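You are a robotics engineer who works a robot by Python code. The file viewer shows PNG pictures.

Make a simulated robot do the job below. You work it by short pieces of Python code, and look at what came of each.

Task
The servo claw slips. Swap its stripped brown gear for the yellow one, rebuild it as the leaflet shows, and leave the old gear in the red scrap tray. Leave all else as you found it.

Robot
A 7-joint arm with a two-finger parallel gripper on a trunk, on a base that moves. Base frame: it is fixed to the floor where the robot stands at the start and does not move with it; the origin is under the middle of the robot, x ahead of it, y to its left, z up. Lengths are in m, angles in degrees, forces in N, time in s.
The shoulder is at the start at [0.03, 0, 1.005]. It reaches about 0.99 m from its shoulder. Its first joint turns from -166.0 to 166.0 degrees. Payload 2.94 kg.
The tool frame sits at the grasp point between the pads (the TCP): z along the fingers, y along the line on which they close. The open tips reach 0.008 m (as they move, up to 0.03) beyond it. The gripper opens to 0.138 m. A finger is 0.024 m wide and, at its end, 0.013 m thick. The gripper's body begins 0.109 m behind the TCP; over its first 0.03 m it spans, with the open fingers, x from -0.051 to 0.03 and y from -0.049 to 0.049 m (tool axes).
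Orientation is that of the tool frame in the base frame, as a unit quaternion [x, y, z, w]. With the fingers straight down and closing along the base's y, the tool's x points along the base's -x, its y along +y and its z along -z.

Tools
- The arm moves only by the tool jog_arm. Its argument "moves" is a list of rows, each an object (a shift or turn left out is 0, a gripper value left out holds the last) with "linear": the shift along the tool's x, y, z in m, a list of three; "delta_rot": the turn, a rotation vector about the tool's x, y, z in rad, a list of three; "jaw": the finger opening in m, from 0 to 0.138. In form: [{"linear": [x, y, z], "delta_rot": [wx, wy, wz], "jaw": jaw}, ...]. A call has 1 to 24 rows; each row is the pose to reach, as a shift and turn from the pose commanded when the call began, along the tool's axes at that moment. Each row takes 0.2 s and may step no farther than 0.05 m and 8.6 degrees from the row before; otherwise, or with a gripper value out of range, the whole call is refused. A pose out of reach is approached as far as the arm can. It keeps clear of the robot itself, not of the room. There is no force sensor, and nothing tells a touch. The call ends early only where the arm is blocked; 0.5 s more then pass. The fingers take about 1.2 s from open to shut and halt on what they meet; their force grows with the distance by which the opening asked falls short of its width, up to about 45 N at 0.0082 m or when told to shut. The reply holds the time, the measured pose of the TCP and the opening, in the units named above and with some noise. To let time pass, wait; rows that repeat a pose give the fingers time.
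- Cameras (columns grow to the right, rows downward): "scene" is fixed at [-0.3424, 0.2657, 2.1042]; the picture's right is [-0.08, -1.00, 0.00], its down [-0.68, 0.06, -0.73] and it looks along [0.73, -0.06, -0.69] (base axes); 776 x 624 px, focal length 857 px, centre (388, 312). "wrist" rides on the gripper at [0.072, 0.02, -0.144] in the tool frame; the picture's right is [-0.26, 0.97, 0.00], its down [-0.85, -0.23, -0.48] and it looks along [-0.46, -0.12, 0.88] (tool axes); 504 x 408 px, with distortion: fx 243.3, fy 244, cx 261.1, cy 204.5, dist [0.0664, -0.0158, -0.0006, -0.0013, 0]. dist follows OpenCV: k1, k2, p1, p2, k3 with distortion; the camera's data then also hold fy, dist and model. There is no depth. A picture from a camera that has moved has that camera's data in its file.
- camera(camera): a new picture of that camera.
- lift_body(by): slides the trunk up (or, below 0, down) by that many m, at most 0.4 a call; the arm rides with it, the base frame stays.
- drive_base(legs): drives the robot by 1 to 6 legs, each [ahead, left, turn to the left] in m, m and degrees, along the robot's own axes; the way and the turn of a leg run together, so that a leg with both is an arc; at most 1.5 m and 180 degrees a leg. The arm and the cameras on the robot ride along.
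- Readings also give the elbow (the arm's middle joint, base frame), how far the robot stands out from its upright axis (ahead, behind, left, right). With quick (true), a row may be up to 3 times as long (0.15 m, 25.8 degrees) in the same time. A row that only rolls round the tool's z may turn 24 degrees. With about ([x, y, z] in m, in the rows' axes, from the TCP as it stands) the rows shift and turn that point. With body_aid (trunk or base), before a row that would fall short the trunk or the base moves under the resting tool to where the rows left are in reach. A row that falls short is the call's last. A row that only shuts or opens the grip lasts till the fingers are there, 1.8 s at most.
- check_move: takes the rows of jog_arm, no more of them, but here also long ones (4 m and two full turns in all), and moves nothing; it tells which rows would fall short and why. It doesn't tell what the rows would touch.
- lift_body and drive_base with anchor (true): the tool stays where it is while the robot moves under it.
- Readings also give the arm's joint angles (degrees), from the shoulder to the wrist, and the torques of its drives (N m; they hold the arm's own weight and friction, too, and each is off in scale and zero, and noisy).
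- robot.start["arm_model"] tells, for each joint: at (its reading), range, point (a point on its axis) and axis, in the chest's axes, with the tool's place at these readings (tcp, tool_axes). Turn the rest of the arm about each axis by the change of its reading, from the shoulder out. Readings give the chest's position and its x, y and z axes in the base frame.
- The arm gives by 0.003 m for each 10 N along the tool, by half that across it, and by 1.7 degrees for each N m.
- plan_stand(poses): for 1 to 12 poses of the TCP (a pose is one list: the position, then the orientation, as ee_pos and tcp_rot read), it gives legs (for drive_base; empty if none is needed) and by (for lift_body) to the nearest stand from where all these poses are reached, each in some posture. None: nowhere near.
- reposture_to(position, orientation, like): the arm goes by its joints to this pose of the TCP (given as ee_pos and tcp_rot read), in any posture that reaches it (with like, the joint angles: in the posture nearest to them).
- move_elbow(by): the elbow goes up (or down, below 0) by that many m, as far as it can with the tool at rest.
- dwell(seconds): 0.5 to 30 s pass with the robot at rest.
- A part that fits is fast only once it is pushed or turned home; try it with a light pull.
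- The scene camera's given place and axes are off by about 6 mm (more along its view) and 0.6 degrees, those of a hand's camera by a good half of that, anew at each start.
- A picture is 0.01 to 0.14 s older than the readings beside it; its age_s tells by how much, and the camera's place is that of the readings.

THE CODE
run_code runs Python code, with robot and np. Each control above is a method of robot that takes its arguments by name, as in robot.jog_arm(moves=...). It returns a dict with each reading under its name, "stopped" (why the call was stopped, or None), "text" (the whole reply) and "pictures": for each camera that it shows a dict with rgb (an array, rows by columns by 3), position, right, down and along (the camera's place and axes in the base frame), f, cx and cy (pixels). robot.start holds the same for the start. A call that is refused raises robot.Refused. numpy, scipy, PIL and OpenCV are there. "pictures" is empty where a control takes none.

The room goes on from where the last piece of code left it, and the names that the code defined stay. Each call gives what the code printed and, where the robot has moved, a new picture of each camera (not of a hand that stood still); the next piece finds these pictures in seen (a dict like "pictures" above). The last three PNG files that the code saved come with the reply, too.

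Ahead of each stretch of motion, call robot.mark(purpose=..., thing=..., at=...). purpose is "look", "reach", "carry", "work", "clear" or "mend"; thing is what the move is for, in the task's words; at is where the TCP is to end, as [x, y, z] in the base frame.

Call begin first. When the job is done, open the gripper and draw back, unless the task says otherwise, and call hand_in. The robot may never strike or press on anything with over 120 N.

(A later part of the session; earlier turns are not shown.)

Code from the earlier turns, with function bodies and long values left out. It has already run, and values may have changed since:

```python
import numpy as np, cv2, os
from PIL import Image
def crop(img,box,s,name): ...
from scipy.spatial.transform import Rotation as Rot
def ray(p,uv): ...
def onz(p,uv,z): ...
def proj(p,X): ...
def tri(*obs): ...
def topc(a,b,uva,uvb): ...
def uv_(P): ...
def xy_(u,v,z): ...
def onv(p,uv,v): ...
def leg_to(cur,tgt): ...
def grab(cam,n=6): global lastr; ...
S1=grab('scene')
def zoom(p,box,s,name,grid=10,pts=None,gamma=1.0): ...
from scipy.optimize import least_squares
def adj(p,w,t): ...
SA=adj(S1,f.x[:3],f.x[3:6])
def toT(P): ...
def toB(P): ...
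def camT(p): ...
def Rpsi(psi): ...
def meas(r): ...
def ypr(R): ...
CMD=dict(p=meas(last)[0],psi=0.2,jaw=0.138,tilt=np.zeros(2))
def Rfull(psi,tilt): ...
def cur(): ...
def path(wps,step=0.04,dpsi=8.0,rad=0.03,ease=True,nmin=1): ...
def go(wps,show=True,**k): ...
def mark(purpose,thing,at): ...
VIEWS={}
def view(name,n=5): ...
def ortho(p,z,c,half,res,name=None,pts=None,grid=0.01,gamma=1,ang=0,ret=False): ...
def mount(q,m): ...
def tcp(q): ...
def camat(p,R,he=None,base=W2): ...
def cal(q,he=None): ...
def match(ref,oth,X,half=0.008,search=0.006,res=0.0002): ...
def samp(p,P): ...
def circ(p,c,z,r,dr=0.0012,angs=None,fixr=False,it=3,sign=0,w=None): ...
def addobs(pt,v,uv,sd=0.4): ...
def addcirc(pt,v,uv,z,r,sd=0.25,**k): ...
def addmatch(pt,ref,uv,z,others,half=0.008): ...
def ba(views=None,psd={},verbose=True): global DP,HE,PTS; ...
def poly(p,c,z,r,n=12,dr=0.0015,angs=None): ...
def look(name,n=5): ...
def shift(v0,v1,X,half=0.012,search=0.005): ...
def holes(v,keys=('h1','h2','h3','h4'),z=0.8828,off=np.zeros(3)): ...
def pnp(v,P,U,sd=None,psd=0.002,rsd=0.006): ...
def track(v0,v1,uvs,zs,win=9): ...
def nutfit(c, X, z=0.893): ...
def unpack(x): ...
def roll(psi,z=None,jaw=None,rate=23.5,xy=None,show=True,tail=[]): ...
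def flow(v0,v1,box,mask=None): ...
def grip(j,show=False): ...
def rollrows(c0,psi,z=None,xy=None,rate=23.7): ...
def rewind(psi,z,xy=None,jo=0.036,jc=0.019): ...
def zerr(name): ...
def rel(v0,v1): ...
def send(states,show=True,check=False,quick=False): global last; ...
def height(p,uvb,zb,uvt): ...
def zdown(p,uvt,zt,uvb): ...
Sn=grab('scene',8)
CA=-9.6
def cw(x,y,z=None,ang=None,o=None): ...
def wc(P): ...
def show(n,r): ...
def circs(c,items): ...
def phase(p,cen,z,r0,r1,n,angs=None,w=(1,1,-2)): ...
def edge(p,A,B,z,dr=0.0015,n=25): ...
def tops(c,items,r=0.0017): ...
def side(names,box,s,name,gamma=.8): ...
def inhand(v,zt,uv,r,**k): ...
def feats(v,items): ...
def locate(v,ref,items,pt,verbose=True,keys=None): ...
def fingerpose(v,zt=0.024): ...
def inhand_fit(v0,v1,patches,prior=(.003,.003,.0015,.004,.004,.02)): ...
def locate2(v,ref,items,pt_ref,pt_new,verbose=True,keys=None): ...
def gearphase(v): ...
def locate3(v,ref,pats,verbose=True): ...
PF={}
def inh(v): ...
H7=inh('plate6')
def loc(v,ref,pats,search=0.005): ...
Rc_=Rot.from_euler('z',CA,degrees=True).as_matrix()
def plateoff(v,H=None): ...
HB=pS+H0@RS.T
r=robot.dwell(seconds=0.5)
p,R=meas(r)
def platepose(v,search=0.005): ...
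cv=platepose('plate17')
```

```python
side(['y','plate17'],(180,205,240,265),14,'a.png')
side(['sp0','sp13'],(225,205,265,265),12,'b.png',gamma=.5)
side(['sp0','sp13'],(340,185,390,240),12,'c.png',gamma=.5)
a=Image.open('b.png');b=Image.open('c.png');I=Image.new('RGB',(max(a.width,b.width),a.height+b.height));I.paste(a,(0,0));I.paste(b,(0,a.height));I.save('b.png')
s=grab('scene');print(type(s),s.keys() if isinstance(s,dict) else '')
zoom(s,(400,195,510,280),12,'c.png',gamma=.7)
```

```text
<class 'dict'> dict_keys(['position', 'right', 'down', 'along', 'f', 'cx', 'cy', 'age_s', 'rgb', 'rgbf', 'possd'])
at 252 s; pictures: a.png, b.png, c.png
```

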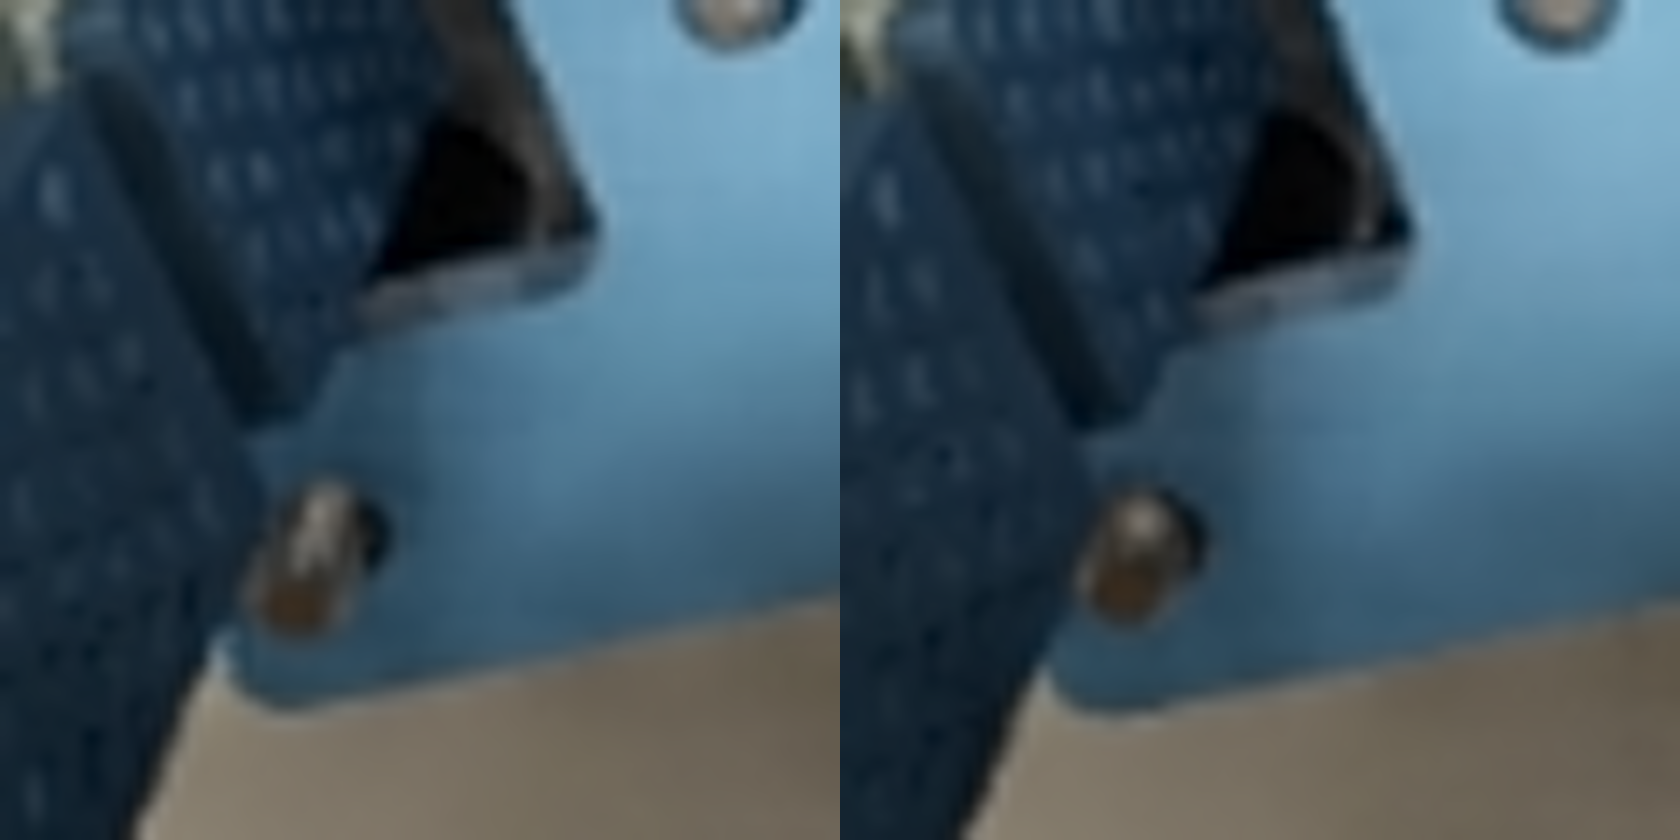

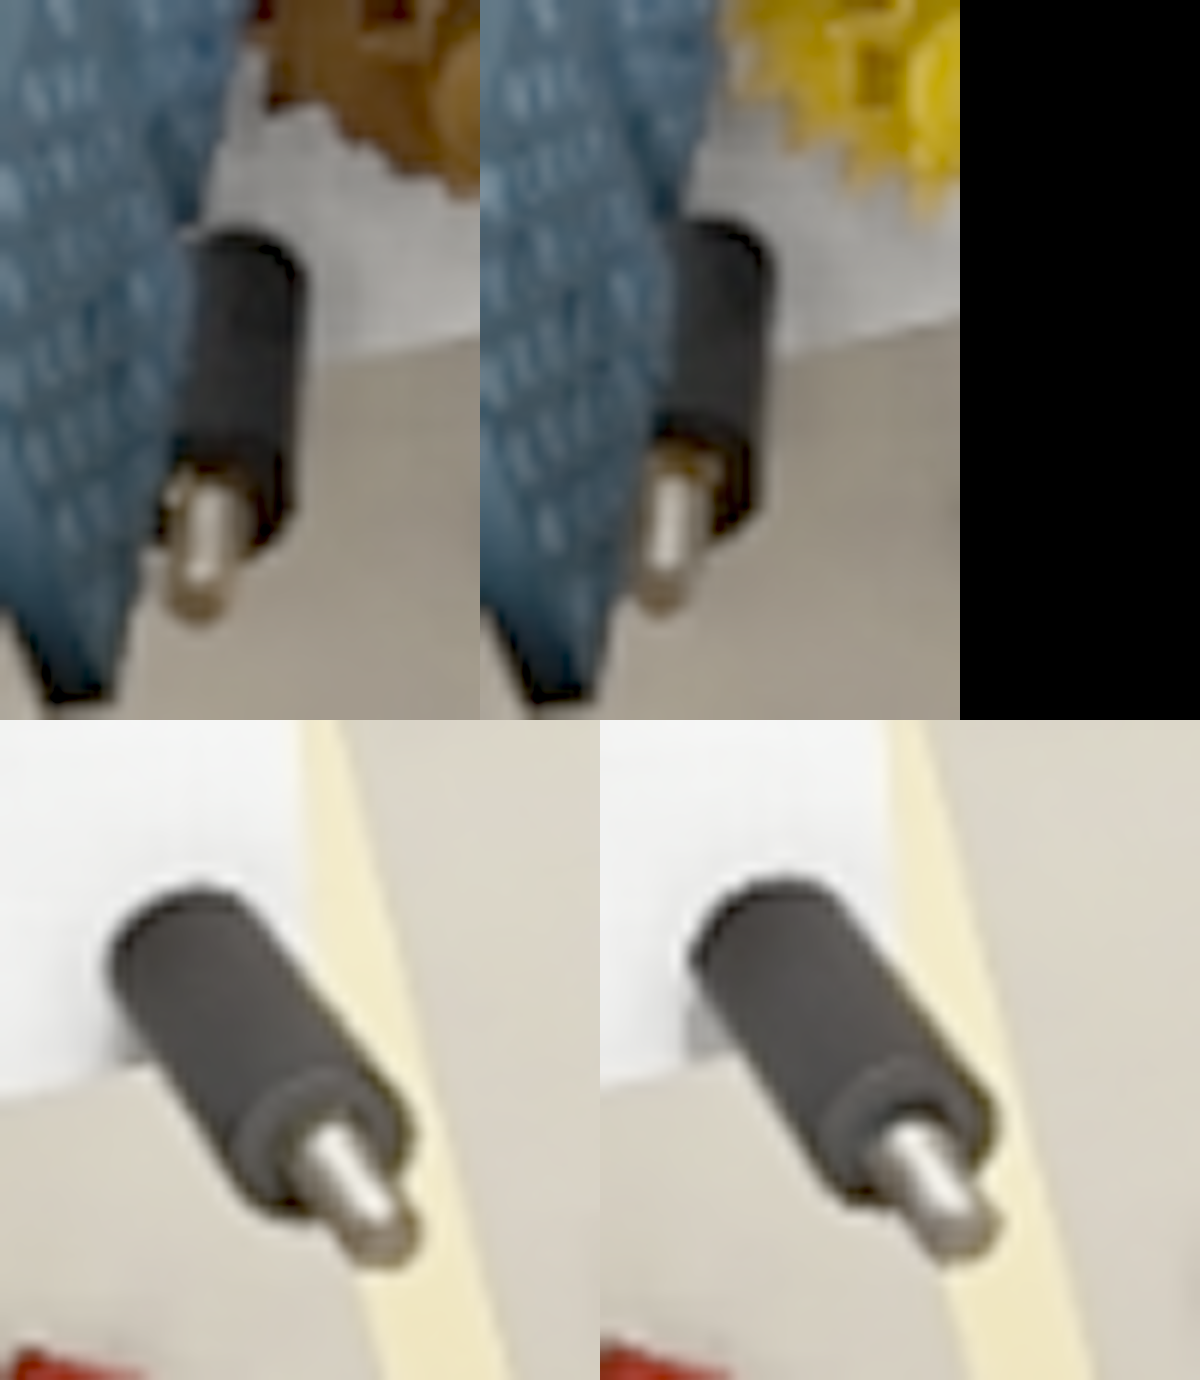

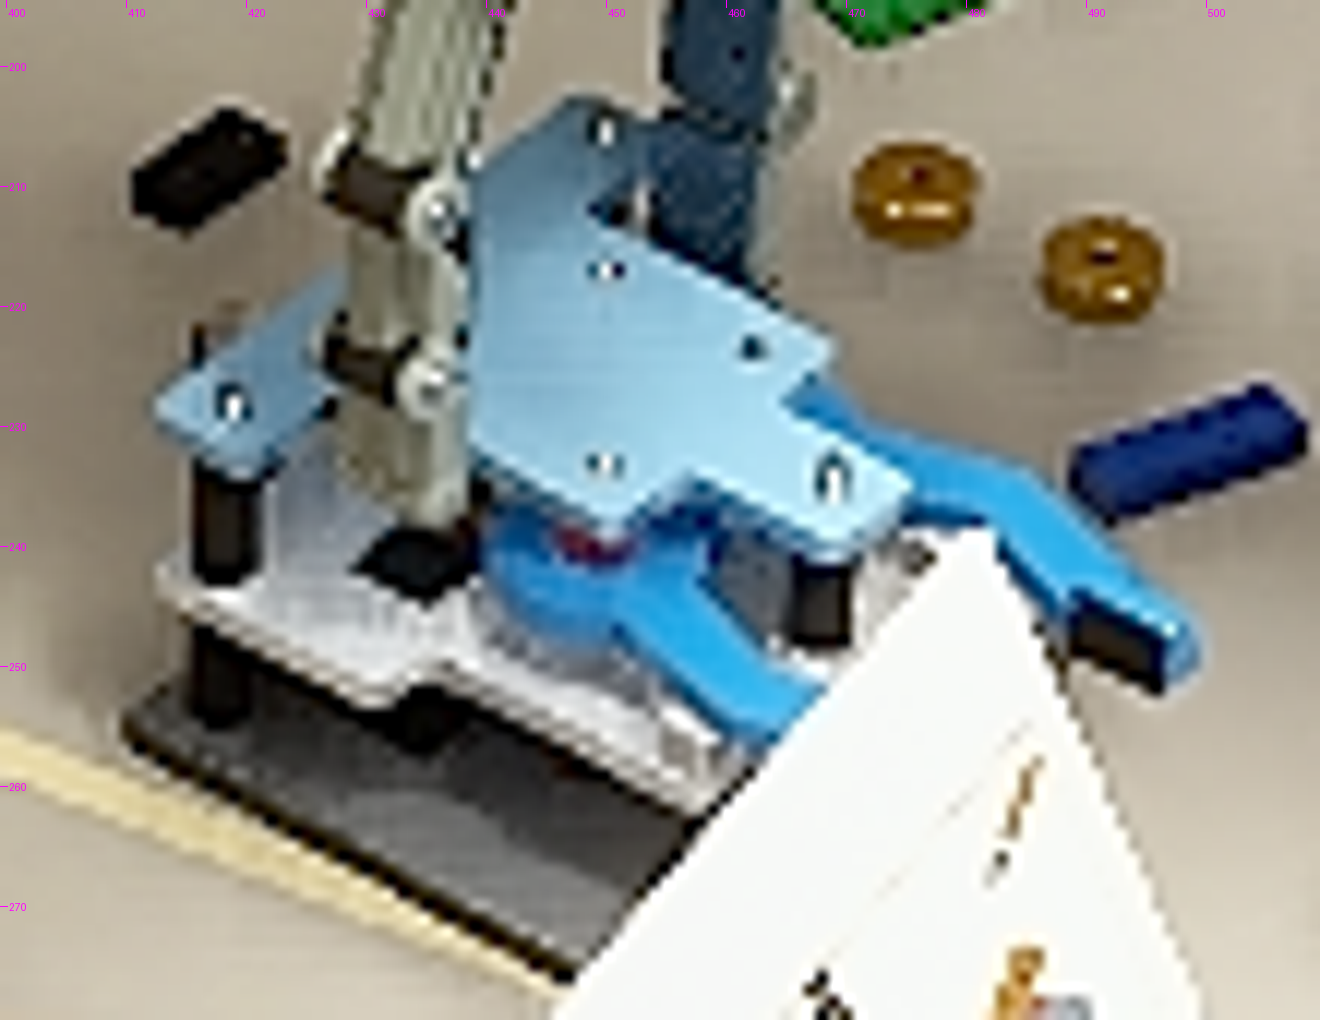

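```python
for v in VIEWS:
    if list(VIEWS).index(v)>=list(VIEWS).index('open0') and not v.startswith('plate'): print(v,VIEWS[v]['cmd'].round(4),VIEWS[v]['width'])
names=['open0','g0','gear0','bare','y4','y5','y6','fin4','fin7','fin8','fin12','sp13']
ims=[]
for v in names:
    im=np.clip(VIEWS[v]['rgbf'],0,255).astype(np.uint8).copy();cv2.putText(im,v,(10,390),0,1,(255,0,255),2);ims.append(im)
Image.fromarray(np.vstack([np.hstack(ims[i:i+4]) for i in (0,4,8)])).save('a.png')
```

```text
open0 [ 0.74   0.325  0.945 -9.6    0.1  ] 0.0995
sp0 [ 0.7486  0.2932  0.92   -9.6     0.028 ] 0.0284
sp1 [ 0.7486  0.2933  0.8978 -9.6     0.011 ] 0.0162
sp2 [ 0.7482  0.2927  0.921  -9.6     0.011 ] 0.0162
sp3 [ 0.825   0.195   0.8302 -9.6     0.011 ] 0.0162
sp4 [ 0.825   0.195   0.8306 -9.6     0.028 ] 0.0276
f0 [  0.7458   0.2245   0.924  151.2      0.025 ] 0.0254
f1 [  0.7457   0.2243   0.8893 151.2      0.025 ] 0.0254
fin0 [  0.7457   0.2243   0.8893 151.2      0.008 ] 0.0165
fin1 [  0.7456   0.224    0.922  151.2      0.008 ] 0.0165
fin2 [  0.915    0.06     0.8297 120.       0.008 ] 0.0165
fin3 [  0.915    0.06     0.8302 120.       0.028 ] 0.0274
g0 [  0.7544   0.3283   0.925  -54.6      0.027 ] 0.0274
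gear0 [  0.7545   0.3287   0.898  -54.6      0.01  ] 0.016
gear1 [  0.7545   0.3285   0.94   -54.6      0.01  ] 0.016
tray0 [  0.399   0.333   0.885 -40.      0.01 ] 0.016
tray1 [  0.4      0.334    0.8503 -40.       0.01  ] 0.016
bare [  0.745   0.3     0.94  -58.      0.027] 0.0275
y0 [  0.8166   0.125    0.872  -58.       0.027 ] 0.0275
y1 [  0.817    0.125    0.8485 -58.       0.01  ] 0.0162
y2 [  0.7545   0.3287   0.9405 -54.6      0.01  ] 0.0162
y3 [  0.7552   0.3282   0.93   -54.6      0.01  ] 0.0162
y4 [  0.7552   0.3282   0.902  -54.6      0.01  ] 0.0162
y5 [  0.7552   0.3282   0.8952 -54.6      0.01  ] 0.0162
y6 [  0.7545   0.3287   0.8965 -54.6      0.026 ] 0.0259
fin4 [  0.915   0.06    0.86  120.      0.027] 0.0257
fin5 [  0.915    0.0596   0.8302 120.       0.008 ] 0.0169
fin6 [  0.745    0.223    0.9205 151.05     0.008 ] 0.0169
fin7 [  0.7469   0.2237   0.9203 151.2      0.008 ] 0.0169
fin8 [  0.7463   0.2231   0.9125 151.25     0.008 ] 0.0169
fin9 [  0.7455   0.2229   0.8985 151.25     0.008 ] 0.0169
fin10 [  0.7443   0.2231   0.8932 151.25     0.008 ] 0.0169
fin11 [  0.7443   0.2231   0.8876 151.25     0.008 ] 0.0169
fin12 [  0.7443   0.2231   0.888  151.25     0.024 ] 0.0234
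sp5 [ 0.825  0.195  0.86  -9.6    0.028] 0.0266
sp6 [ 0.825   0.195   0.8308 -9.6     0.011 ] 0.0162
sp7 [ 0.7484  0.2928  0.9235 -9.6     0.011 ] 0.0162
sp8 [ 0.7484  0.2951  0.9215 -9.6     0.011 ] 0.0162
sp9 [ 0.7478  0.2939  0.914  -9.6     0.011 ] 0.0162
sp10 [ 0.7478  0.2939  0.914  -9.6     0.011 ] 0.0162
sp11 [ 0.7475  0.2931  0.9005 -9.6     0.011 ] 0.0162
sp12 [ 0.7476  0.2934  0.8985 -9.6     0.011 ] 0.0162
sp13 [ 0.7476  0.2934  0.922  -9.6     0.028 ] 0.0277
at 252 s; pictures: none, as the robot has not moved
```

View a.png

```text
The path a.png is not an absolute path, it should start with `/`. Maybe you meant /a.png?
```

```python
import os;print(os.getcwd())
Image.open('a.png').save('d.png')
side(['gear0','y4','y5','y6'],(215,130,325,240),4.5,'b.png')
side(['fin0','fin11'],(150,40,400,290),3.5,'c.png')
```

```text
/workdir/runs/start0
at 252 s; pictures: b.png, c.png
```

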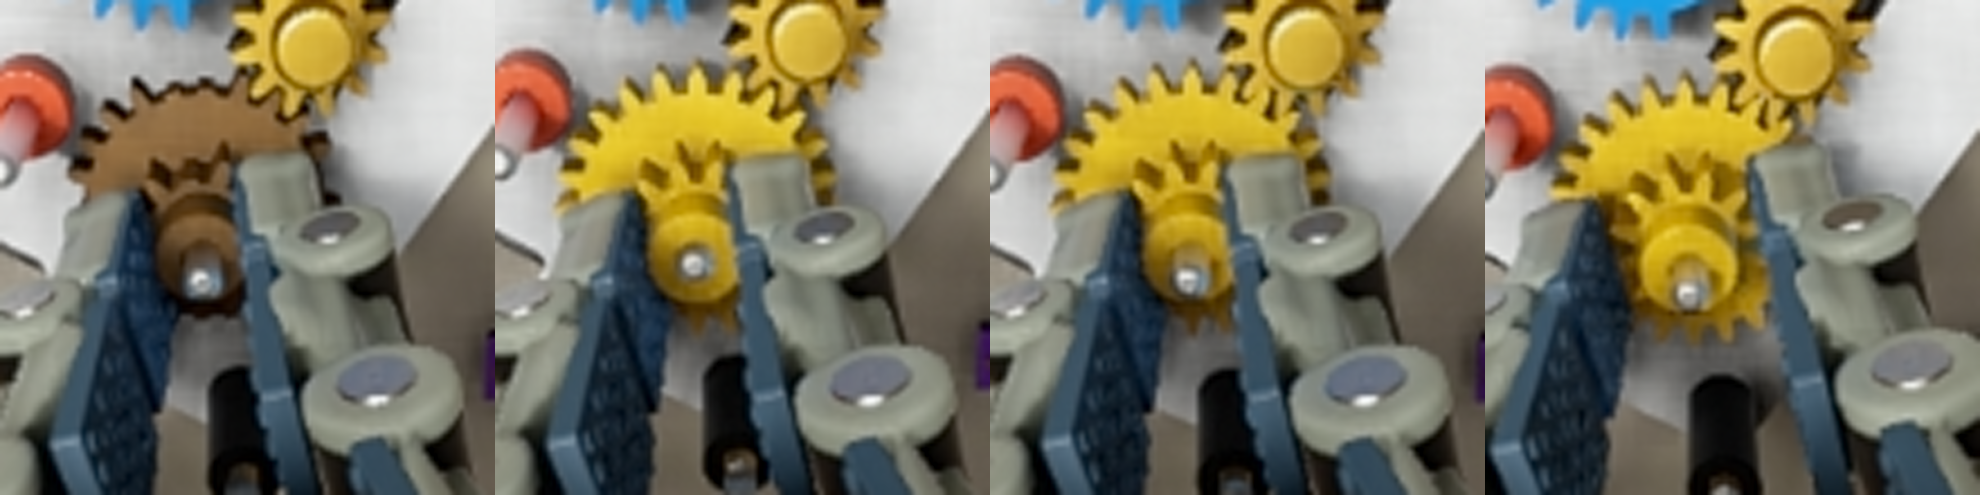

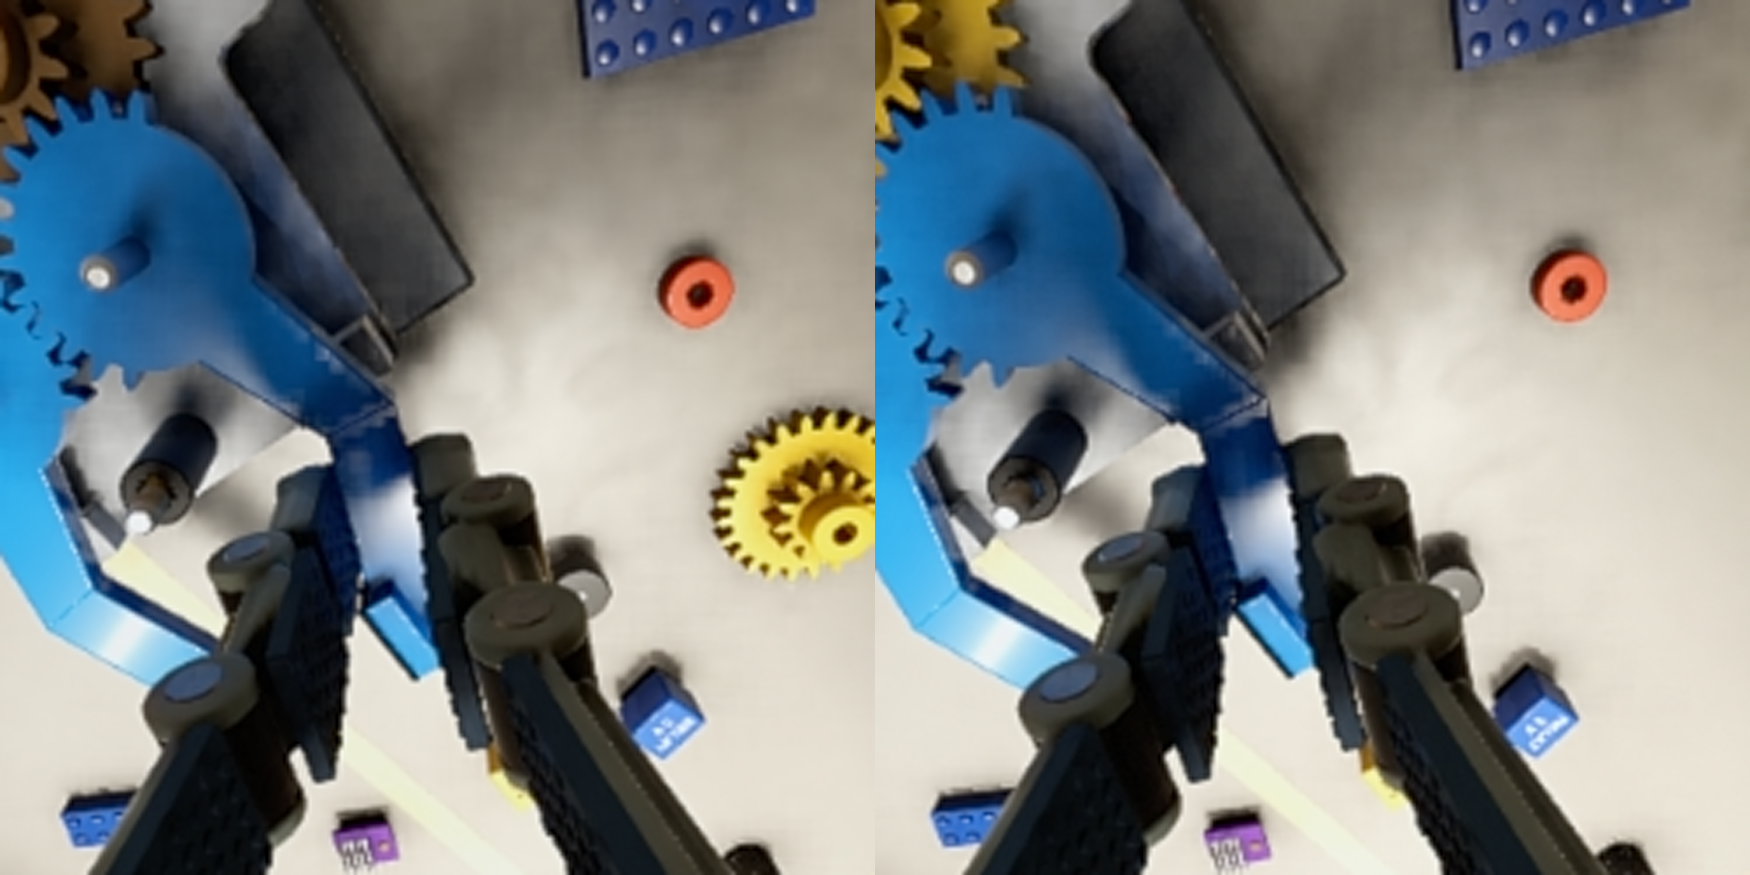

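```python
def locT(v,search=0.008):
    p,R=loc(v,'plate0',PF,search);return camat(p,R,base=VIEWS[v])
ims=[]
for pair in (('fin0','fin11'),('gear0','y6'),('sp0','sp13')):
    col=[]
    for v in pair:
        c=cal(v)
        # re-centre on the axle tip seen in this view
        im=ortho(c,0.876,cw(24,36,.876),0.024,0.00009,ret=True,ang=CA,gamma=.6).astype(np.uint8).copy()
        col.append(im)
    ims.append(np.vstack(col))
Image.fromarray(np.hstack(ims)).save('a.png')
# plate 6-dof from y -> plate17
py,Ry=loc('y','plate0',PF);cy_=camat(py,Ry,base=VIEWS['y'])
zt=0.8823
pts={'tongueL':(209.5,77),'tongueR':(248.5,67.5),'shL':(196,145.5),'shR':(299.5,119.5),'inL':(223,137),'inR':(264,123),'h4':(296,189),'wingL':(221.5,223),'wingR':(317,201),'rearL':(198,255),'h2':(232.5,204.5),'h1':(216,159),'h3':(285.5,140.5)}
P=[];U=[];ks=[]
for k,uv in pts.items():
    X=onz(cy_,uv,zt);m,s=match(cy_,cv,X,0.0042 if k[0]=='h' else 0.0035,0.003,res=0.0001)
    if m is None: print(k,'none');continue
    Y=onz(cv,m,zt);print(k,wc(X).round(1),((Y-X)@Rc_*1000)[:2].round(2),round(s,3));P.append(X);U.append(m);ks.append(k)
P=np.array(P);U=np.array(U);C0=cw(0,30,zt)
f=least_squares(lambda x:((proj(cv,Rot.from_rotvec(Rc_@x[3:]).apply(P-C0)+C0+Rc_@x[:3])-U)/0.15).ravel(),np.zeros(6),loss='soft_l1',x_scale=1e-3);x=f.x
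cov=np.linalg.inv(f.jac.T@f.jac);print(x[:3]*1000,np.degrees(x[3:]),np.sqrt(np.diag(cov))*[1000,1000,1000,57,57,57],np.abs(f.fun).mean())
for k,(a,b) in {'front':(0,-36),'aG':(24,36),'rL':(-58,63.5),'rR':(58,63.5)}.items():
    X=cw(a,b,zt);print(k,((Rot.from_rotvec(Rc_@x[3:]).apply(X-C0)+C0+Rc_@x[:3]-X)@Rc_*1000).round(2))
```

```text
y vs plate0 12 res 0.24 rpy [ 0.03  0.24 -9.88]
tongueL [  9.1 -45.8] [-0.02 -0.5 ] 0.99
tongueR [-13.9 -44.5] [-0.2  -0.44] 0.974
shL [ 32.1 -11.4] [ 0.08 -0.08] 0.964
shR [-36.7  -9.5] [-0.17 -0.12] 0.996
inL [ 13.2 -12. ] [-0.04 -0.3 ] 0.996
inR [-14.7 -13.4] [-0.07 -0.25] 0.996
h4 [-25.4  36.8] [-0.1   0.45] 0.993
wingL [36.5 50.1] [0.71 0.73] 0.988
wingR [-38.5  50.6] [-0.46  1.06] 0.992
rearL [66.  74.8] [0.99 1.87] 0.967
h2 [23.1 36.8] [-0.11  0.32] 0.803
h1 [22.7  0.6] [-0.25 -0.17] 0.814
h3 [-25.5   0.8] [-0.46 -0.11] 0.792
[-0.2393 -0.427   1.7662] [1.3968 0.277  0.0837] [0.0636 0.0513 0.1627 0.2778 0.2522 0.0708] 1.1946753715049487
front [-0.15 -0.41  0.16]
aG [-0.25 -0.39  1.8 ]
rL [-0.29 -0.53  2.86]
rR [-0.29 -0.35  2.3 ]
at 252 s; pictures: a.png
```

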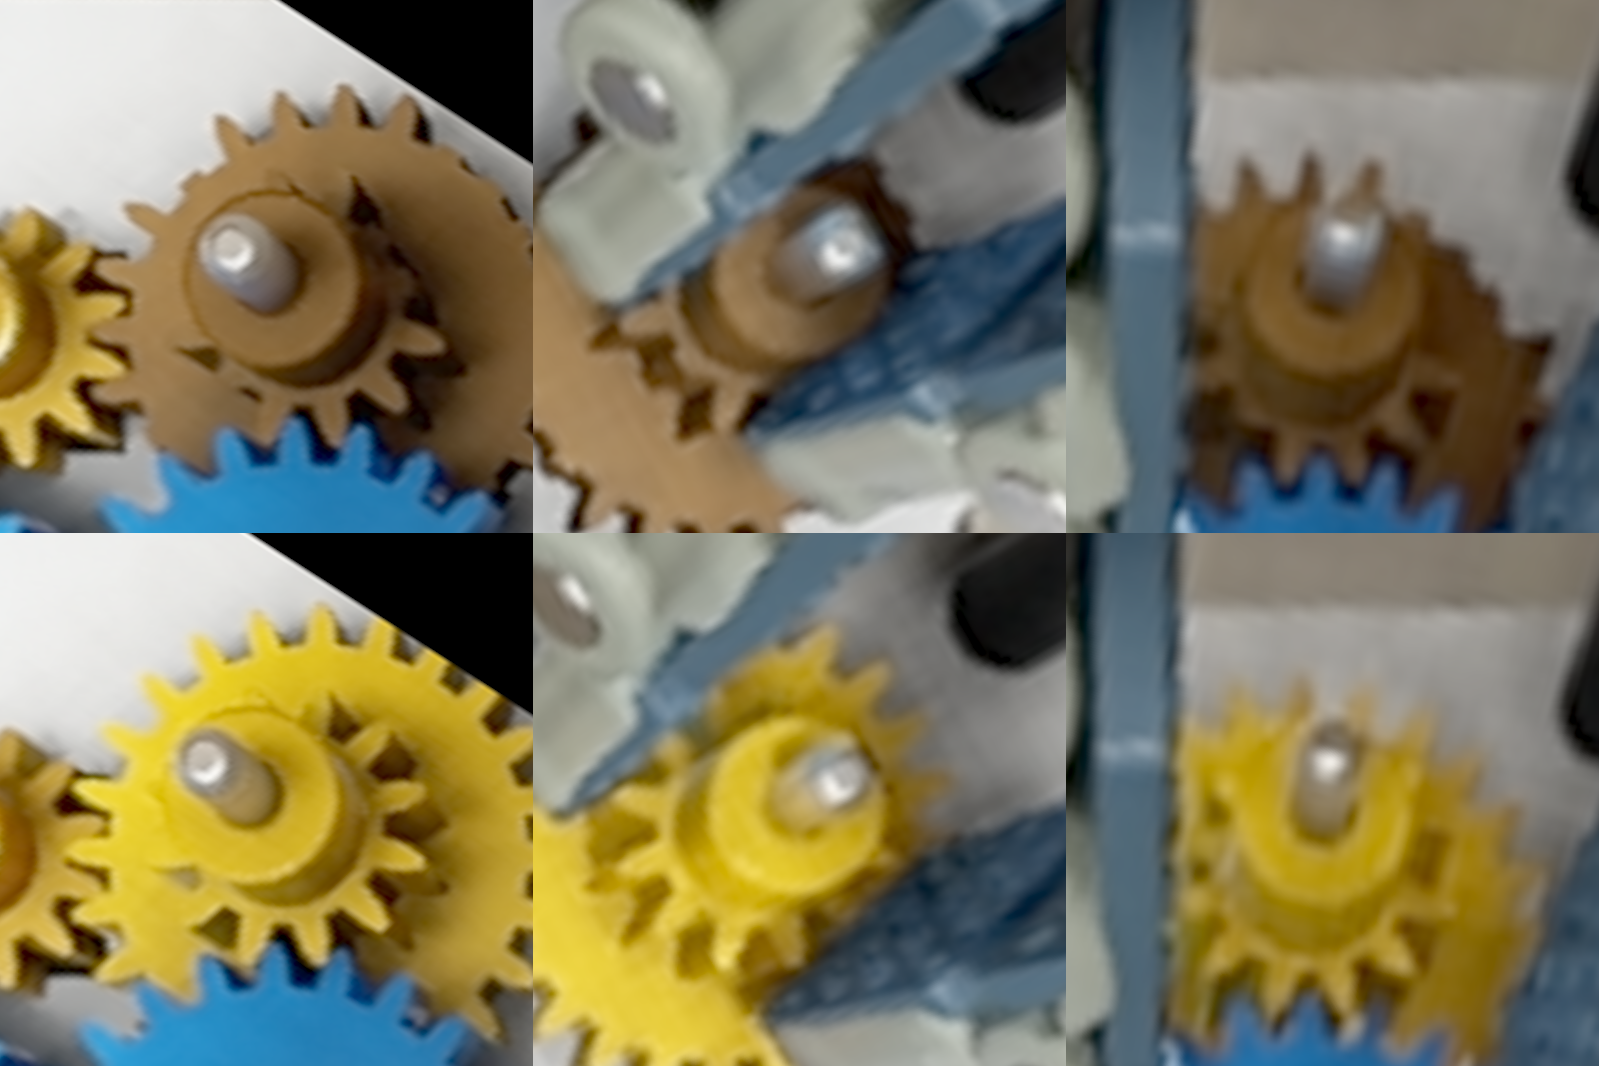

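```python
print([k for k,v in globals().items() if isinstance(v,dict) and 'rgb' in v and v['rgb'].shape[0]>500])
print([f for f in os.listdir('.')][:80])
names=['open0','sp0','g0','bare','f0','y2','fin7','sp13']
rows=[]
for (a,b) in ((-58,63.5),(58,63.5),(0,-36)):
    row=[]
    for v in names:
        c=cal(v);X=cw(a,b,.8768);m=proj(c,X)
        img=np.clip(VIEWS[v]['rgbf'],0,255);s=5;h=22
        M=np.array([[s,0,-(m[0]-h)*s],[0,s,-(m[1]-h)*s]],float)
        im=(255*(cv2.warpAffine(img,M,(2*h*s,2*h*s),flags=cv2.INTER_CUBIC).clip(0,255)/255)**.55).astype(np.uint8).copy()
        for z,r,col in ((.8768,.0062,(0,255,0)),(.889,.002,(255,0,255))):
            for t in np.linspace(0,2*np.pi,16,endpoint=False):
                q=proj(c,np.r_[X[0]+r*np.cos(t),X[1]+r*np.sin(t),z]);cv2.circle(im,(int((q[0]-m[0]+h)*s),int((q[1]-m[1]+h)*s)),1,col,-1)
        row.append(im)
    rows.append(np.hstack(row))
Image.fromarray(np.vstack(rows)).save('a.png')
```

```text
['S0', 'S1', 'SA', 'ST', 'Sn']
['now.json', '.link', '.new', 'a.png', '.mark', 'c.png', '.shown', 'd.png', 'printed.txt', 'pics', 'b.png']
at 252 s; pictures: a.png
```

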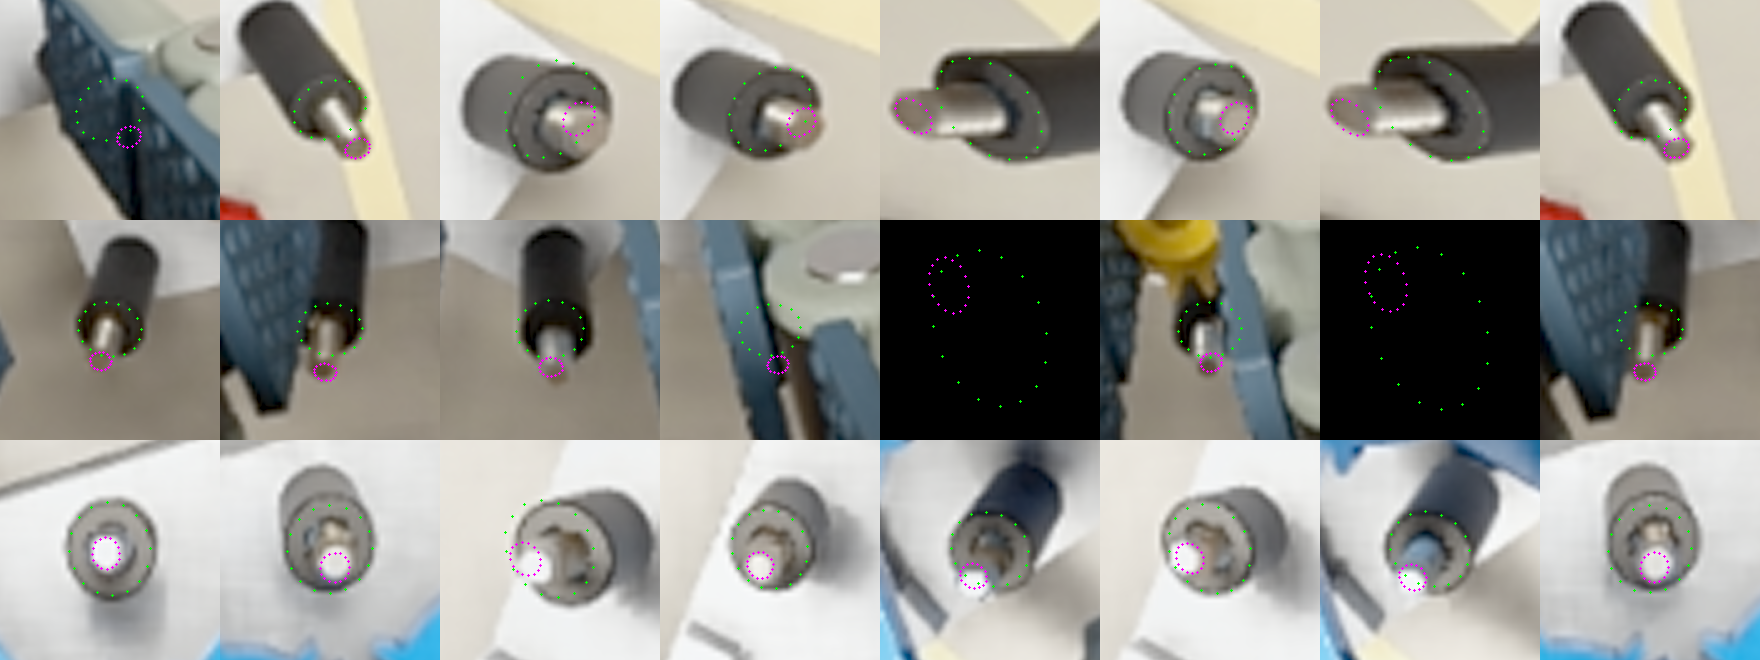

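```python
cams={}
for v in ('y','plate0','plate1','plate7','plate9','plate10','plate12','plate13','plate14','plate16','plate17'):
    p,R=loc(v,'plate0',PF);cams[v]=camat(p,R,base=VIEWS[v])
c7=cams['plate7']
zoom(VIEWS['plate7'],(160,40,360,200),6,'a.png',gamma=1.5)
F={'deckL':((336,138),.842,.004),'deckR':((192,173),.842,.004),'notchL':((275,68),.842,.004),'baseL':((320,48),.805,.005),'kinkL':((303,48),.8657,.003),'rootL':((300,107),.8657,.003),'kinkR':((171,88),.8657,.003)}
for k,(uv,z,h) in F.items():
    X=onz(c7,uv,z);o=[]
    for v,c in cams.items():
        m,s=match(c7,c,X,h,0.003,res=0.0001)
        o.append('%s'%(((onz(c,m,z)-X)@Rc_*1000)[:2].round(1)) if m is not None and s>.85 else '--')
    print(k,wc(X).round(0),' '.join(o))
for k in ('S1','SA','ST','Sn'): print(k,globals()[k]['rgb'].shape)
s=grab('scene',8)
ims=[cv2.resize(q.get('rgbf',q['rgb']).astype(np.float32)[205:275,400:470],None,fx=8,fy=8,interpolation=cv2.INTER_CUBIC) for q in (S1,SA,Sn,s)]
Image.fromarray((255*(np.clip(np.hstack(ims),0,255)/255)**.7).astype(np.uint8)).save('b.png')
```

```text
y vs plate0 12 res 0.24 rpy [ 0.03  0.24 -9.88]
plate0 vs plate0 13 res 0.0 rpy [ 0.05  0.24 -9.9 ]
plate1 vs plate0 13 res 0.85 rpy [ 0.11  0.29 -9.86]
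plate7 vs plate0 12 res 1.63 rpy [-0.08 -0.26 -9.52]
plate9 vs plate0 13 res 1.05 rpy [ -0.08  -0.24 -10.02]
plate10 vs plate0 13 res 0.96 rpy [ 0.11 -0.01 -9.87]
plate12 vs plate0 13 res 0.64 rpy [ 0.29 -0.07 -9.86]
plate13 vs plate0 13 res 0.42 rpy [ 0.2  -0.01 -9.87]
plate14 vs plate0 12 res 0.51 rpy [ 0.29  0.15 -9.9 ]
plate16 vs plate0 13 res 0.5 rpy [ 0.28  0.08 -9.88]
plate17 vs plate0 12 res 0.48 rpy [ 0.06  0.01 -9.78]
deckL [-71.  23.] [0.6 0.2] [0.5 0.6] [0.1 0.6] [0. 0.] [-0.   0.1] [0.  0.1] [-0.1  0.3] [0.1 0.1] [0.1 0.1] [0.1 0.1] [0.1 0.3]
deckR [66. 21.] [0.6 0.6] [0.6 0.6] [0.5 0.3] [ 0. -0.] [-0.  0.] [0.2 0.1] [0.1 0. ] [0.1 0.2] [0.2 0.1] [0.1 0.2] [0.1 0.2]
notchL [-31. -43.] [0.4 0.2] [0.4 0.1] [0.9 0.2] [-0.  0.] [ 0.1 -0.1] [ 0.1 -0.1] [ 0. -0.] [-0.1 -0.1] [-0.1 -0.1] [-0.1 -0.1] [-0.  -0.1]
baseL [-74. -47.] [-0.1  0. ] [-0.1  0.1] [0. 0.] [-0.  0.] [ 0. -0.] [-0.  0.] [-0.  0.] [-0.  0.] [-0.1  0.1] [-0.1  0.1] [-0.   0.1]
kinkL [-50. -50.] [1.2 0.8] [1.1 0.7] [1.2 0.4] [-0. -0.] [-0.   0.5] [0.  0.5] [-0.   0.1] [-0.   0.3] [-0.1  0.3] [-0.1  0.3] [-0.1  0.5]
rootL [-42. -14.] [1.1 0.7] [1.2 0.6] [0.9 1.1] [-0.  0.] [-0.1  0.3] [-0.1  0.1] [ 0.2 -0.1] [0.3 0.2] [0.3 0.1] [0.2 0.2] [0.2 0.4]
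kinkR [ 46. -50.] [0.4 1. ] [0.4 1. ] [0.6 0.5] [-0.  0.] [-0.1  0.6] [-0.2  0.5] [-0.2  0.1] [-0.3  0.4] [-0.4  0.3] [-0.4  0.3] [-0.3  0.6]
S1 (624, 776, 3)
SA (624, 776, 3)
ST (624, 776, 3)
Sn (624, 776, 3)
at 252 s; pictures: a.png
```

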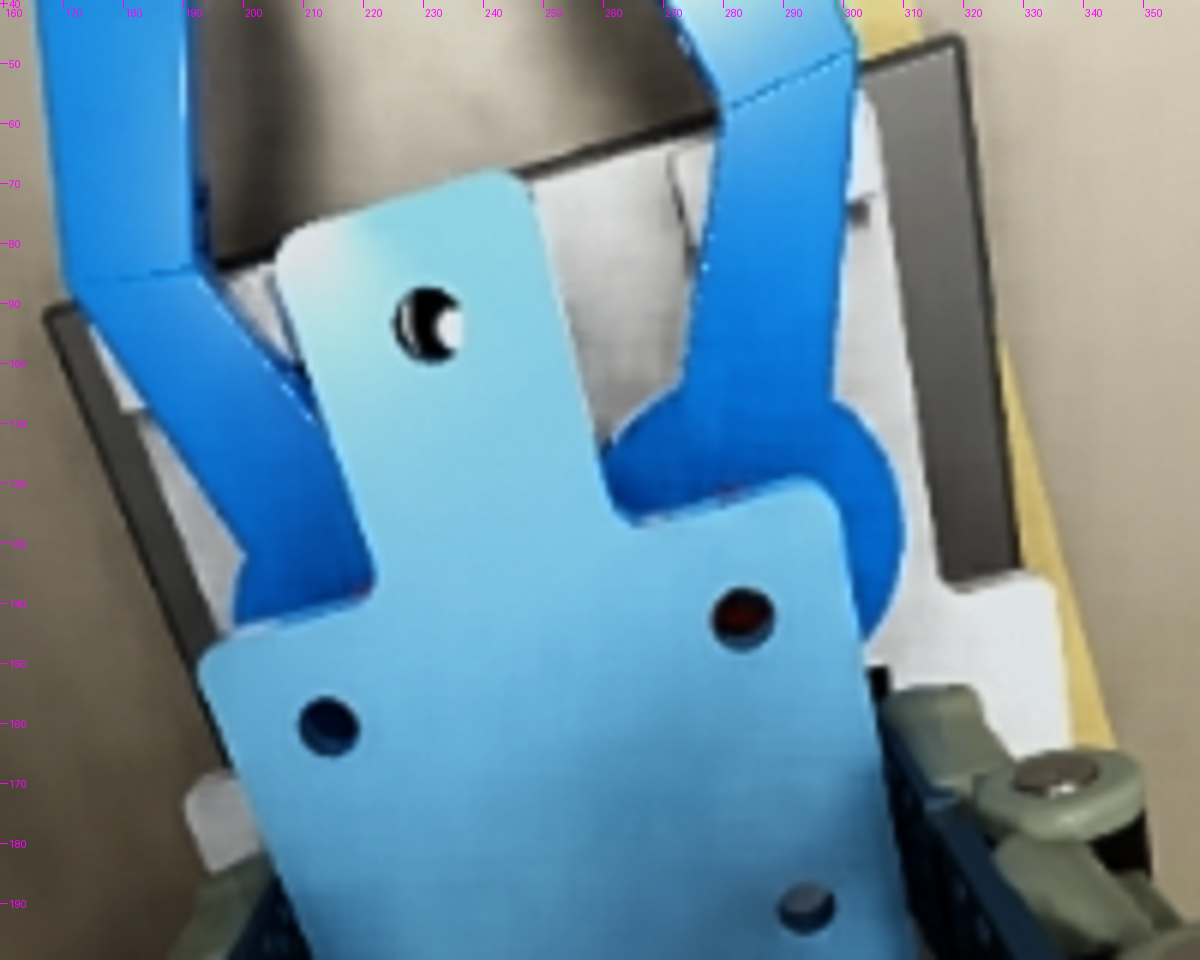

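View /workdir/runs/start0/b.png

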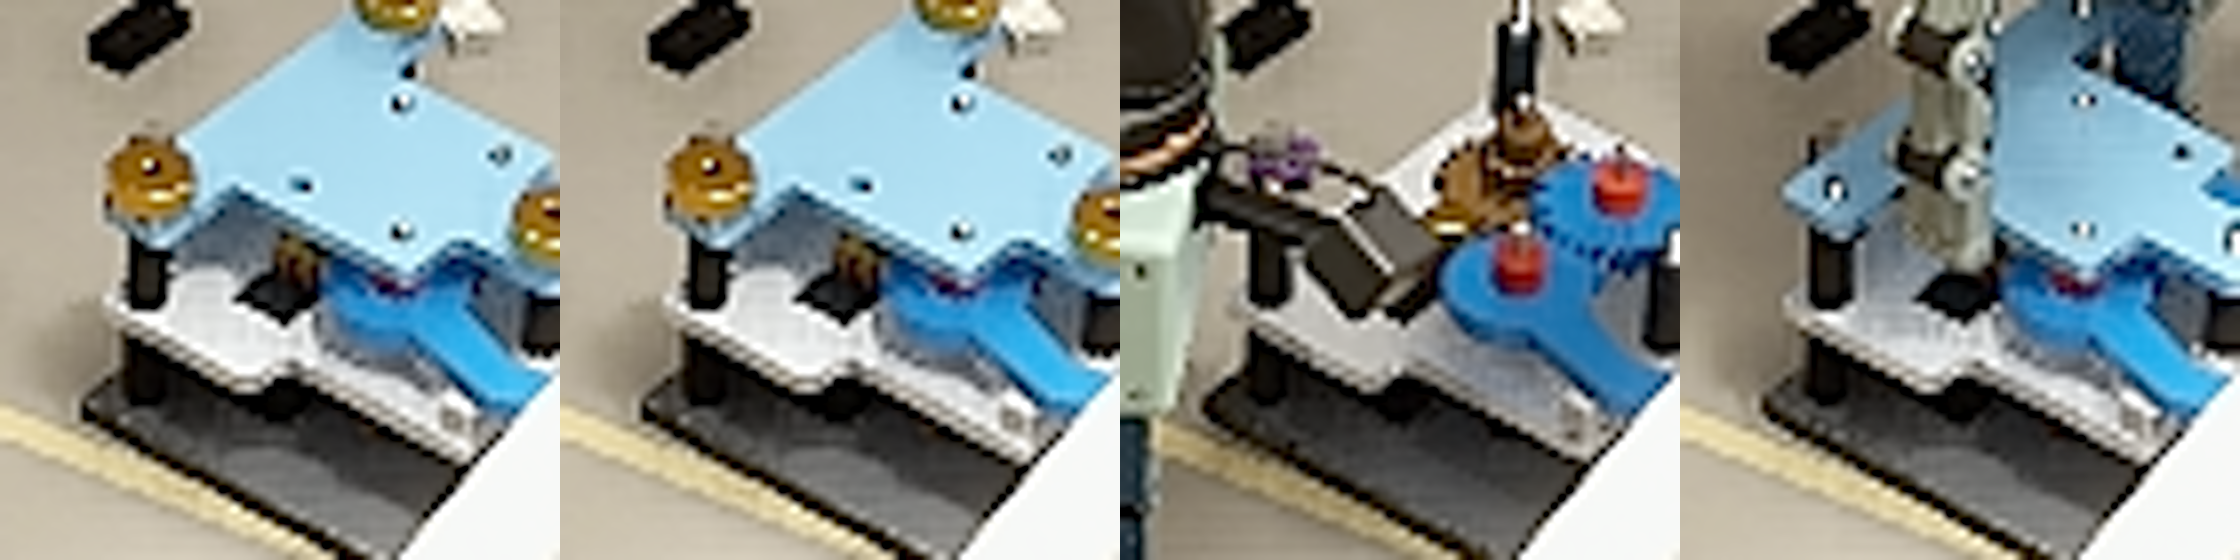

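```python
mark('mend','top plate',[0.7312,0.3280,0.9025])
send([[0.7302,0.3264,0.9025,-9.75,0.085],[0.7302,0.3264,0.9025,-9.75,0.064],[0.7310,0.3276,0.9030,-9.75,0.064],[0.7314,0.3284,0.9025,-9.75,0.064]])
c=look('plate18')
def fit6(v,keys=None,search=0.003):
    p,R=loc(v,'plate0',PF);cv=camat(p,R,base=VIEWS[v]);P=[];U=[]
    for k,uv in pts.items():
        if keys and k not in keys: continue
        X=onz(cy_,uv,zt)
        if k[0]=='h':
            X,_,_,_=circ(cy_,X,zt,0.0034,sign=1,dr=0.001);Y,_,_,_=circ(cv,X,zt,0.0034,sign=1,dr=0.0012);P.append(X);U.append(proj(cv,Y));continue
        m,s=match(cy_,cv,X,0.0035,search,res=0.0001)
        if m is None or s<.93: continue
        P.append(X);U.append(m)
    P=np.array(P);U=np.array(U)
    f=least_squares(lambda x:np.r_[((proj(cv,Rot.from_rotvec(Rc_@x[3:]).apply(P-C0)+C0+Rc_@x[:3])-U)/0.15).ravel(),x[3:5]/.03],np.zeros(6),loss='soft_l1',x_scale=1e-3);x=f.x
    print(v,len(P),(x[:3]*1000).round(2),np.degrees(x[3:]).round(2),np.abs(f.fun).mean().round(2))
    for k,(a,b) in {'front':(0,-36),'aG':(24,36),'rL':(-58,63.5),'rR':(58,63.5)}.items():
        X=cw(a,b,zt);print('  ',k,((Rot.from_rotvec(Rc_@x[3:]).apply(X-C0)+C0+Rc_@x[:3]-X)@Rc_*1000).round(2),end='')
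    print()
KH=('tongueL','tongueR','shL','shR','inL','inR','h1','h2','h3','h4')
for v in ('plate0','plate16','plate17','plate18'): fit6(v,KH)
side(['plate17','plate18','plate0'],(180,60,320,260),4,'a.png')
```

```text
t 253.4 cmd [ 0.7314  0.3284  0.9025 -9.75  ] err mm [-0.6 -2.3  0.1] rpy [-0.15 -0.06 -9.33] w 0.0718 stop None 
  q [17.5, 32.0, 22.7, 85.9, -12.9, 65.0, 17.2] tau [0.97, -17.1, 1.05, -8.18, -0.37, -0.75, -0.06]
plate18 tcp [0.7305 0.3259 0.9022] err [-0.88 -2.45 -0.28] rpy [-0.15 -0.01 -9.54] w 0.0718
plate0 vs plate0 13 res 0.0 rpy [ 0.05  0.24 -9.9 ]
plate0 9 [ 0.97  0.12 -0.1 ] [-0.45  1.16  0.13] 1.03
   front [1.12 0.13 0.41]   aG [ 0.95  0.18 -0.63]   rL [ 0.91 -0.    0.81]   rR [ 0.88  0.25 -1.54]
plate16 vs plate0 13 res 0.5 rpy [ 0.28  0.08 -9.88]
plate16 9 [-0.27 -0.56  2.25] [ 0.09  0.82 -0.03] 0.85
   front [-0.3  -0.56  2.14]   aG [-0.27 -0.57  1.91]   rL [-0.25 -0.53  3.14]   rR [-0.26 -0.58  1.47]
plate17 vs plate0 12 res 0.48 rpy [ 0.06  0.01 -9.78]
plate17 10 [-0.14 -0.41  1.38] [0.77 0.37 0.01] 0.71
   front [-0.14 -0.4   0.49]   aG [-0.14 -0.4   1.3 ]   rL [-0.14 -0.42  2.21]   rR [-0.15 -0.4   1.45]
plate18 vs plate0 13 res 0.57 rpy [-0.18  0.11 -9.57]
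plate18 10 [1.08 0.25 1.51] [0.78 1.18 0.1 ] 1.15
   front [1.19 0.26 0.61]   aG [1.06 0.3  1.1 ]   rL [1.03 0.13 3.15]   rR [1.01 0.36 0.77]
at 253 s; pictures: scene, wrist, a.png
```

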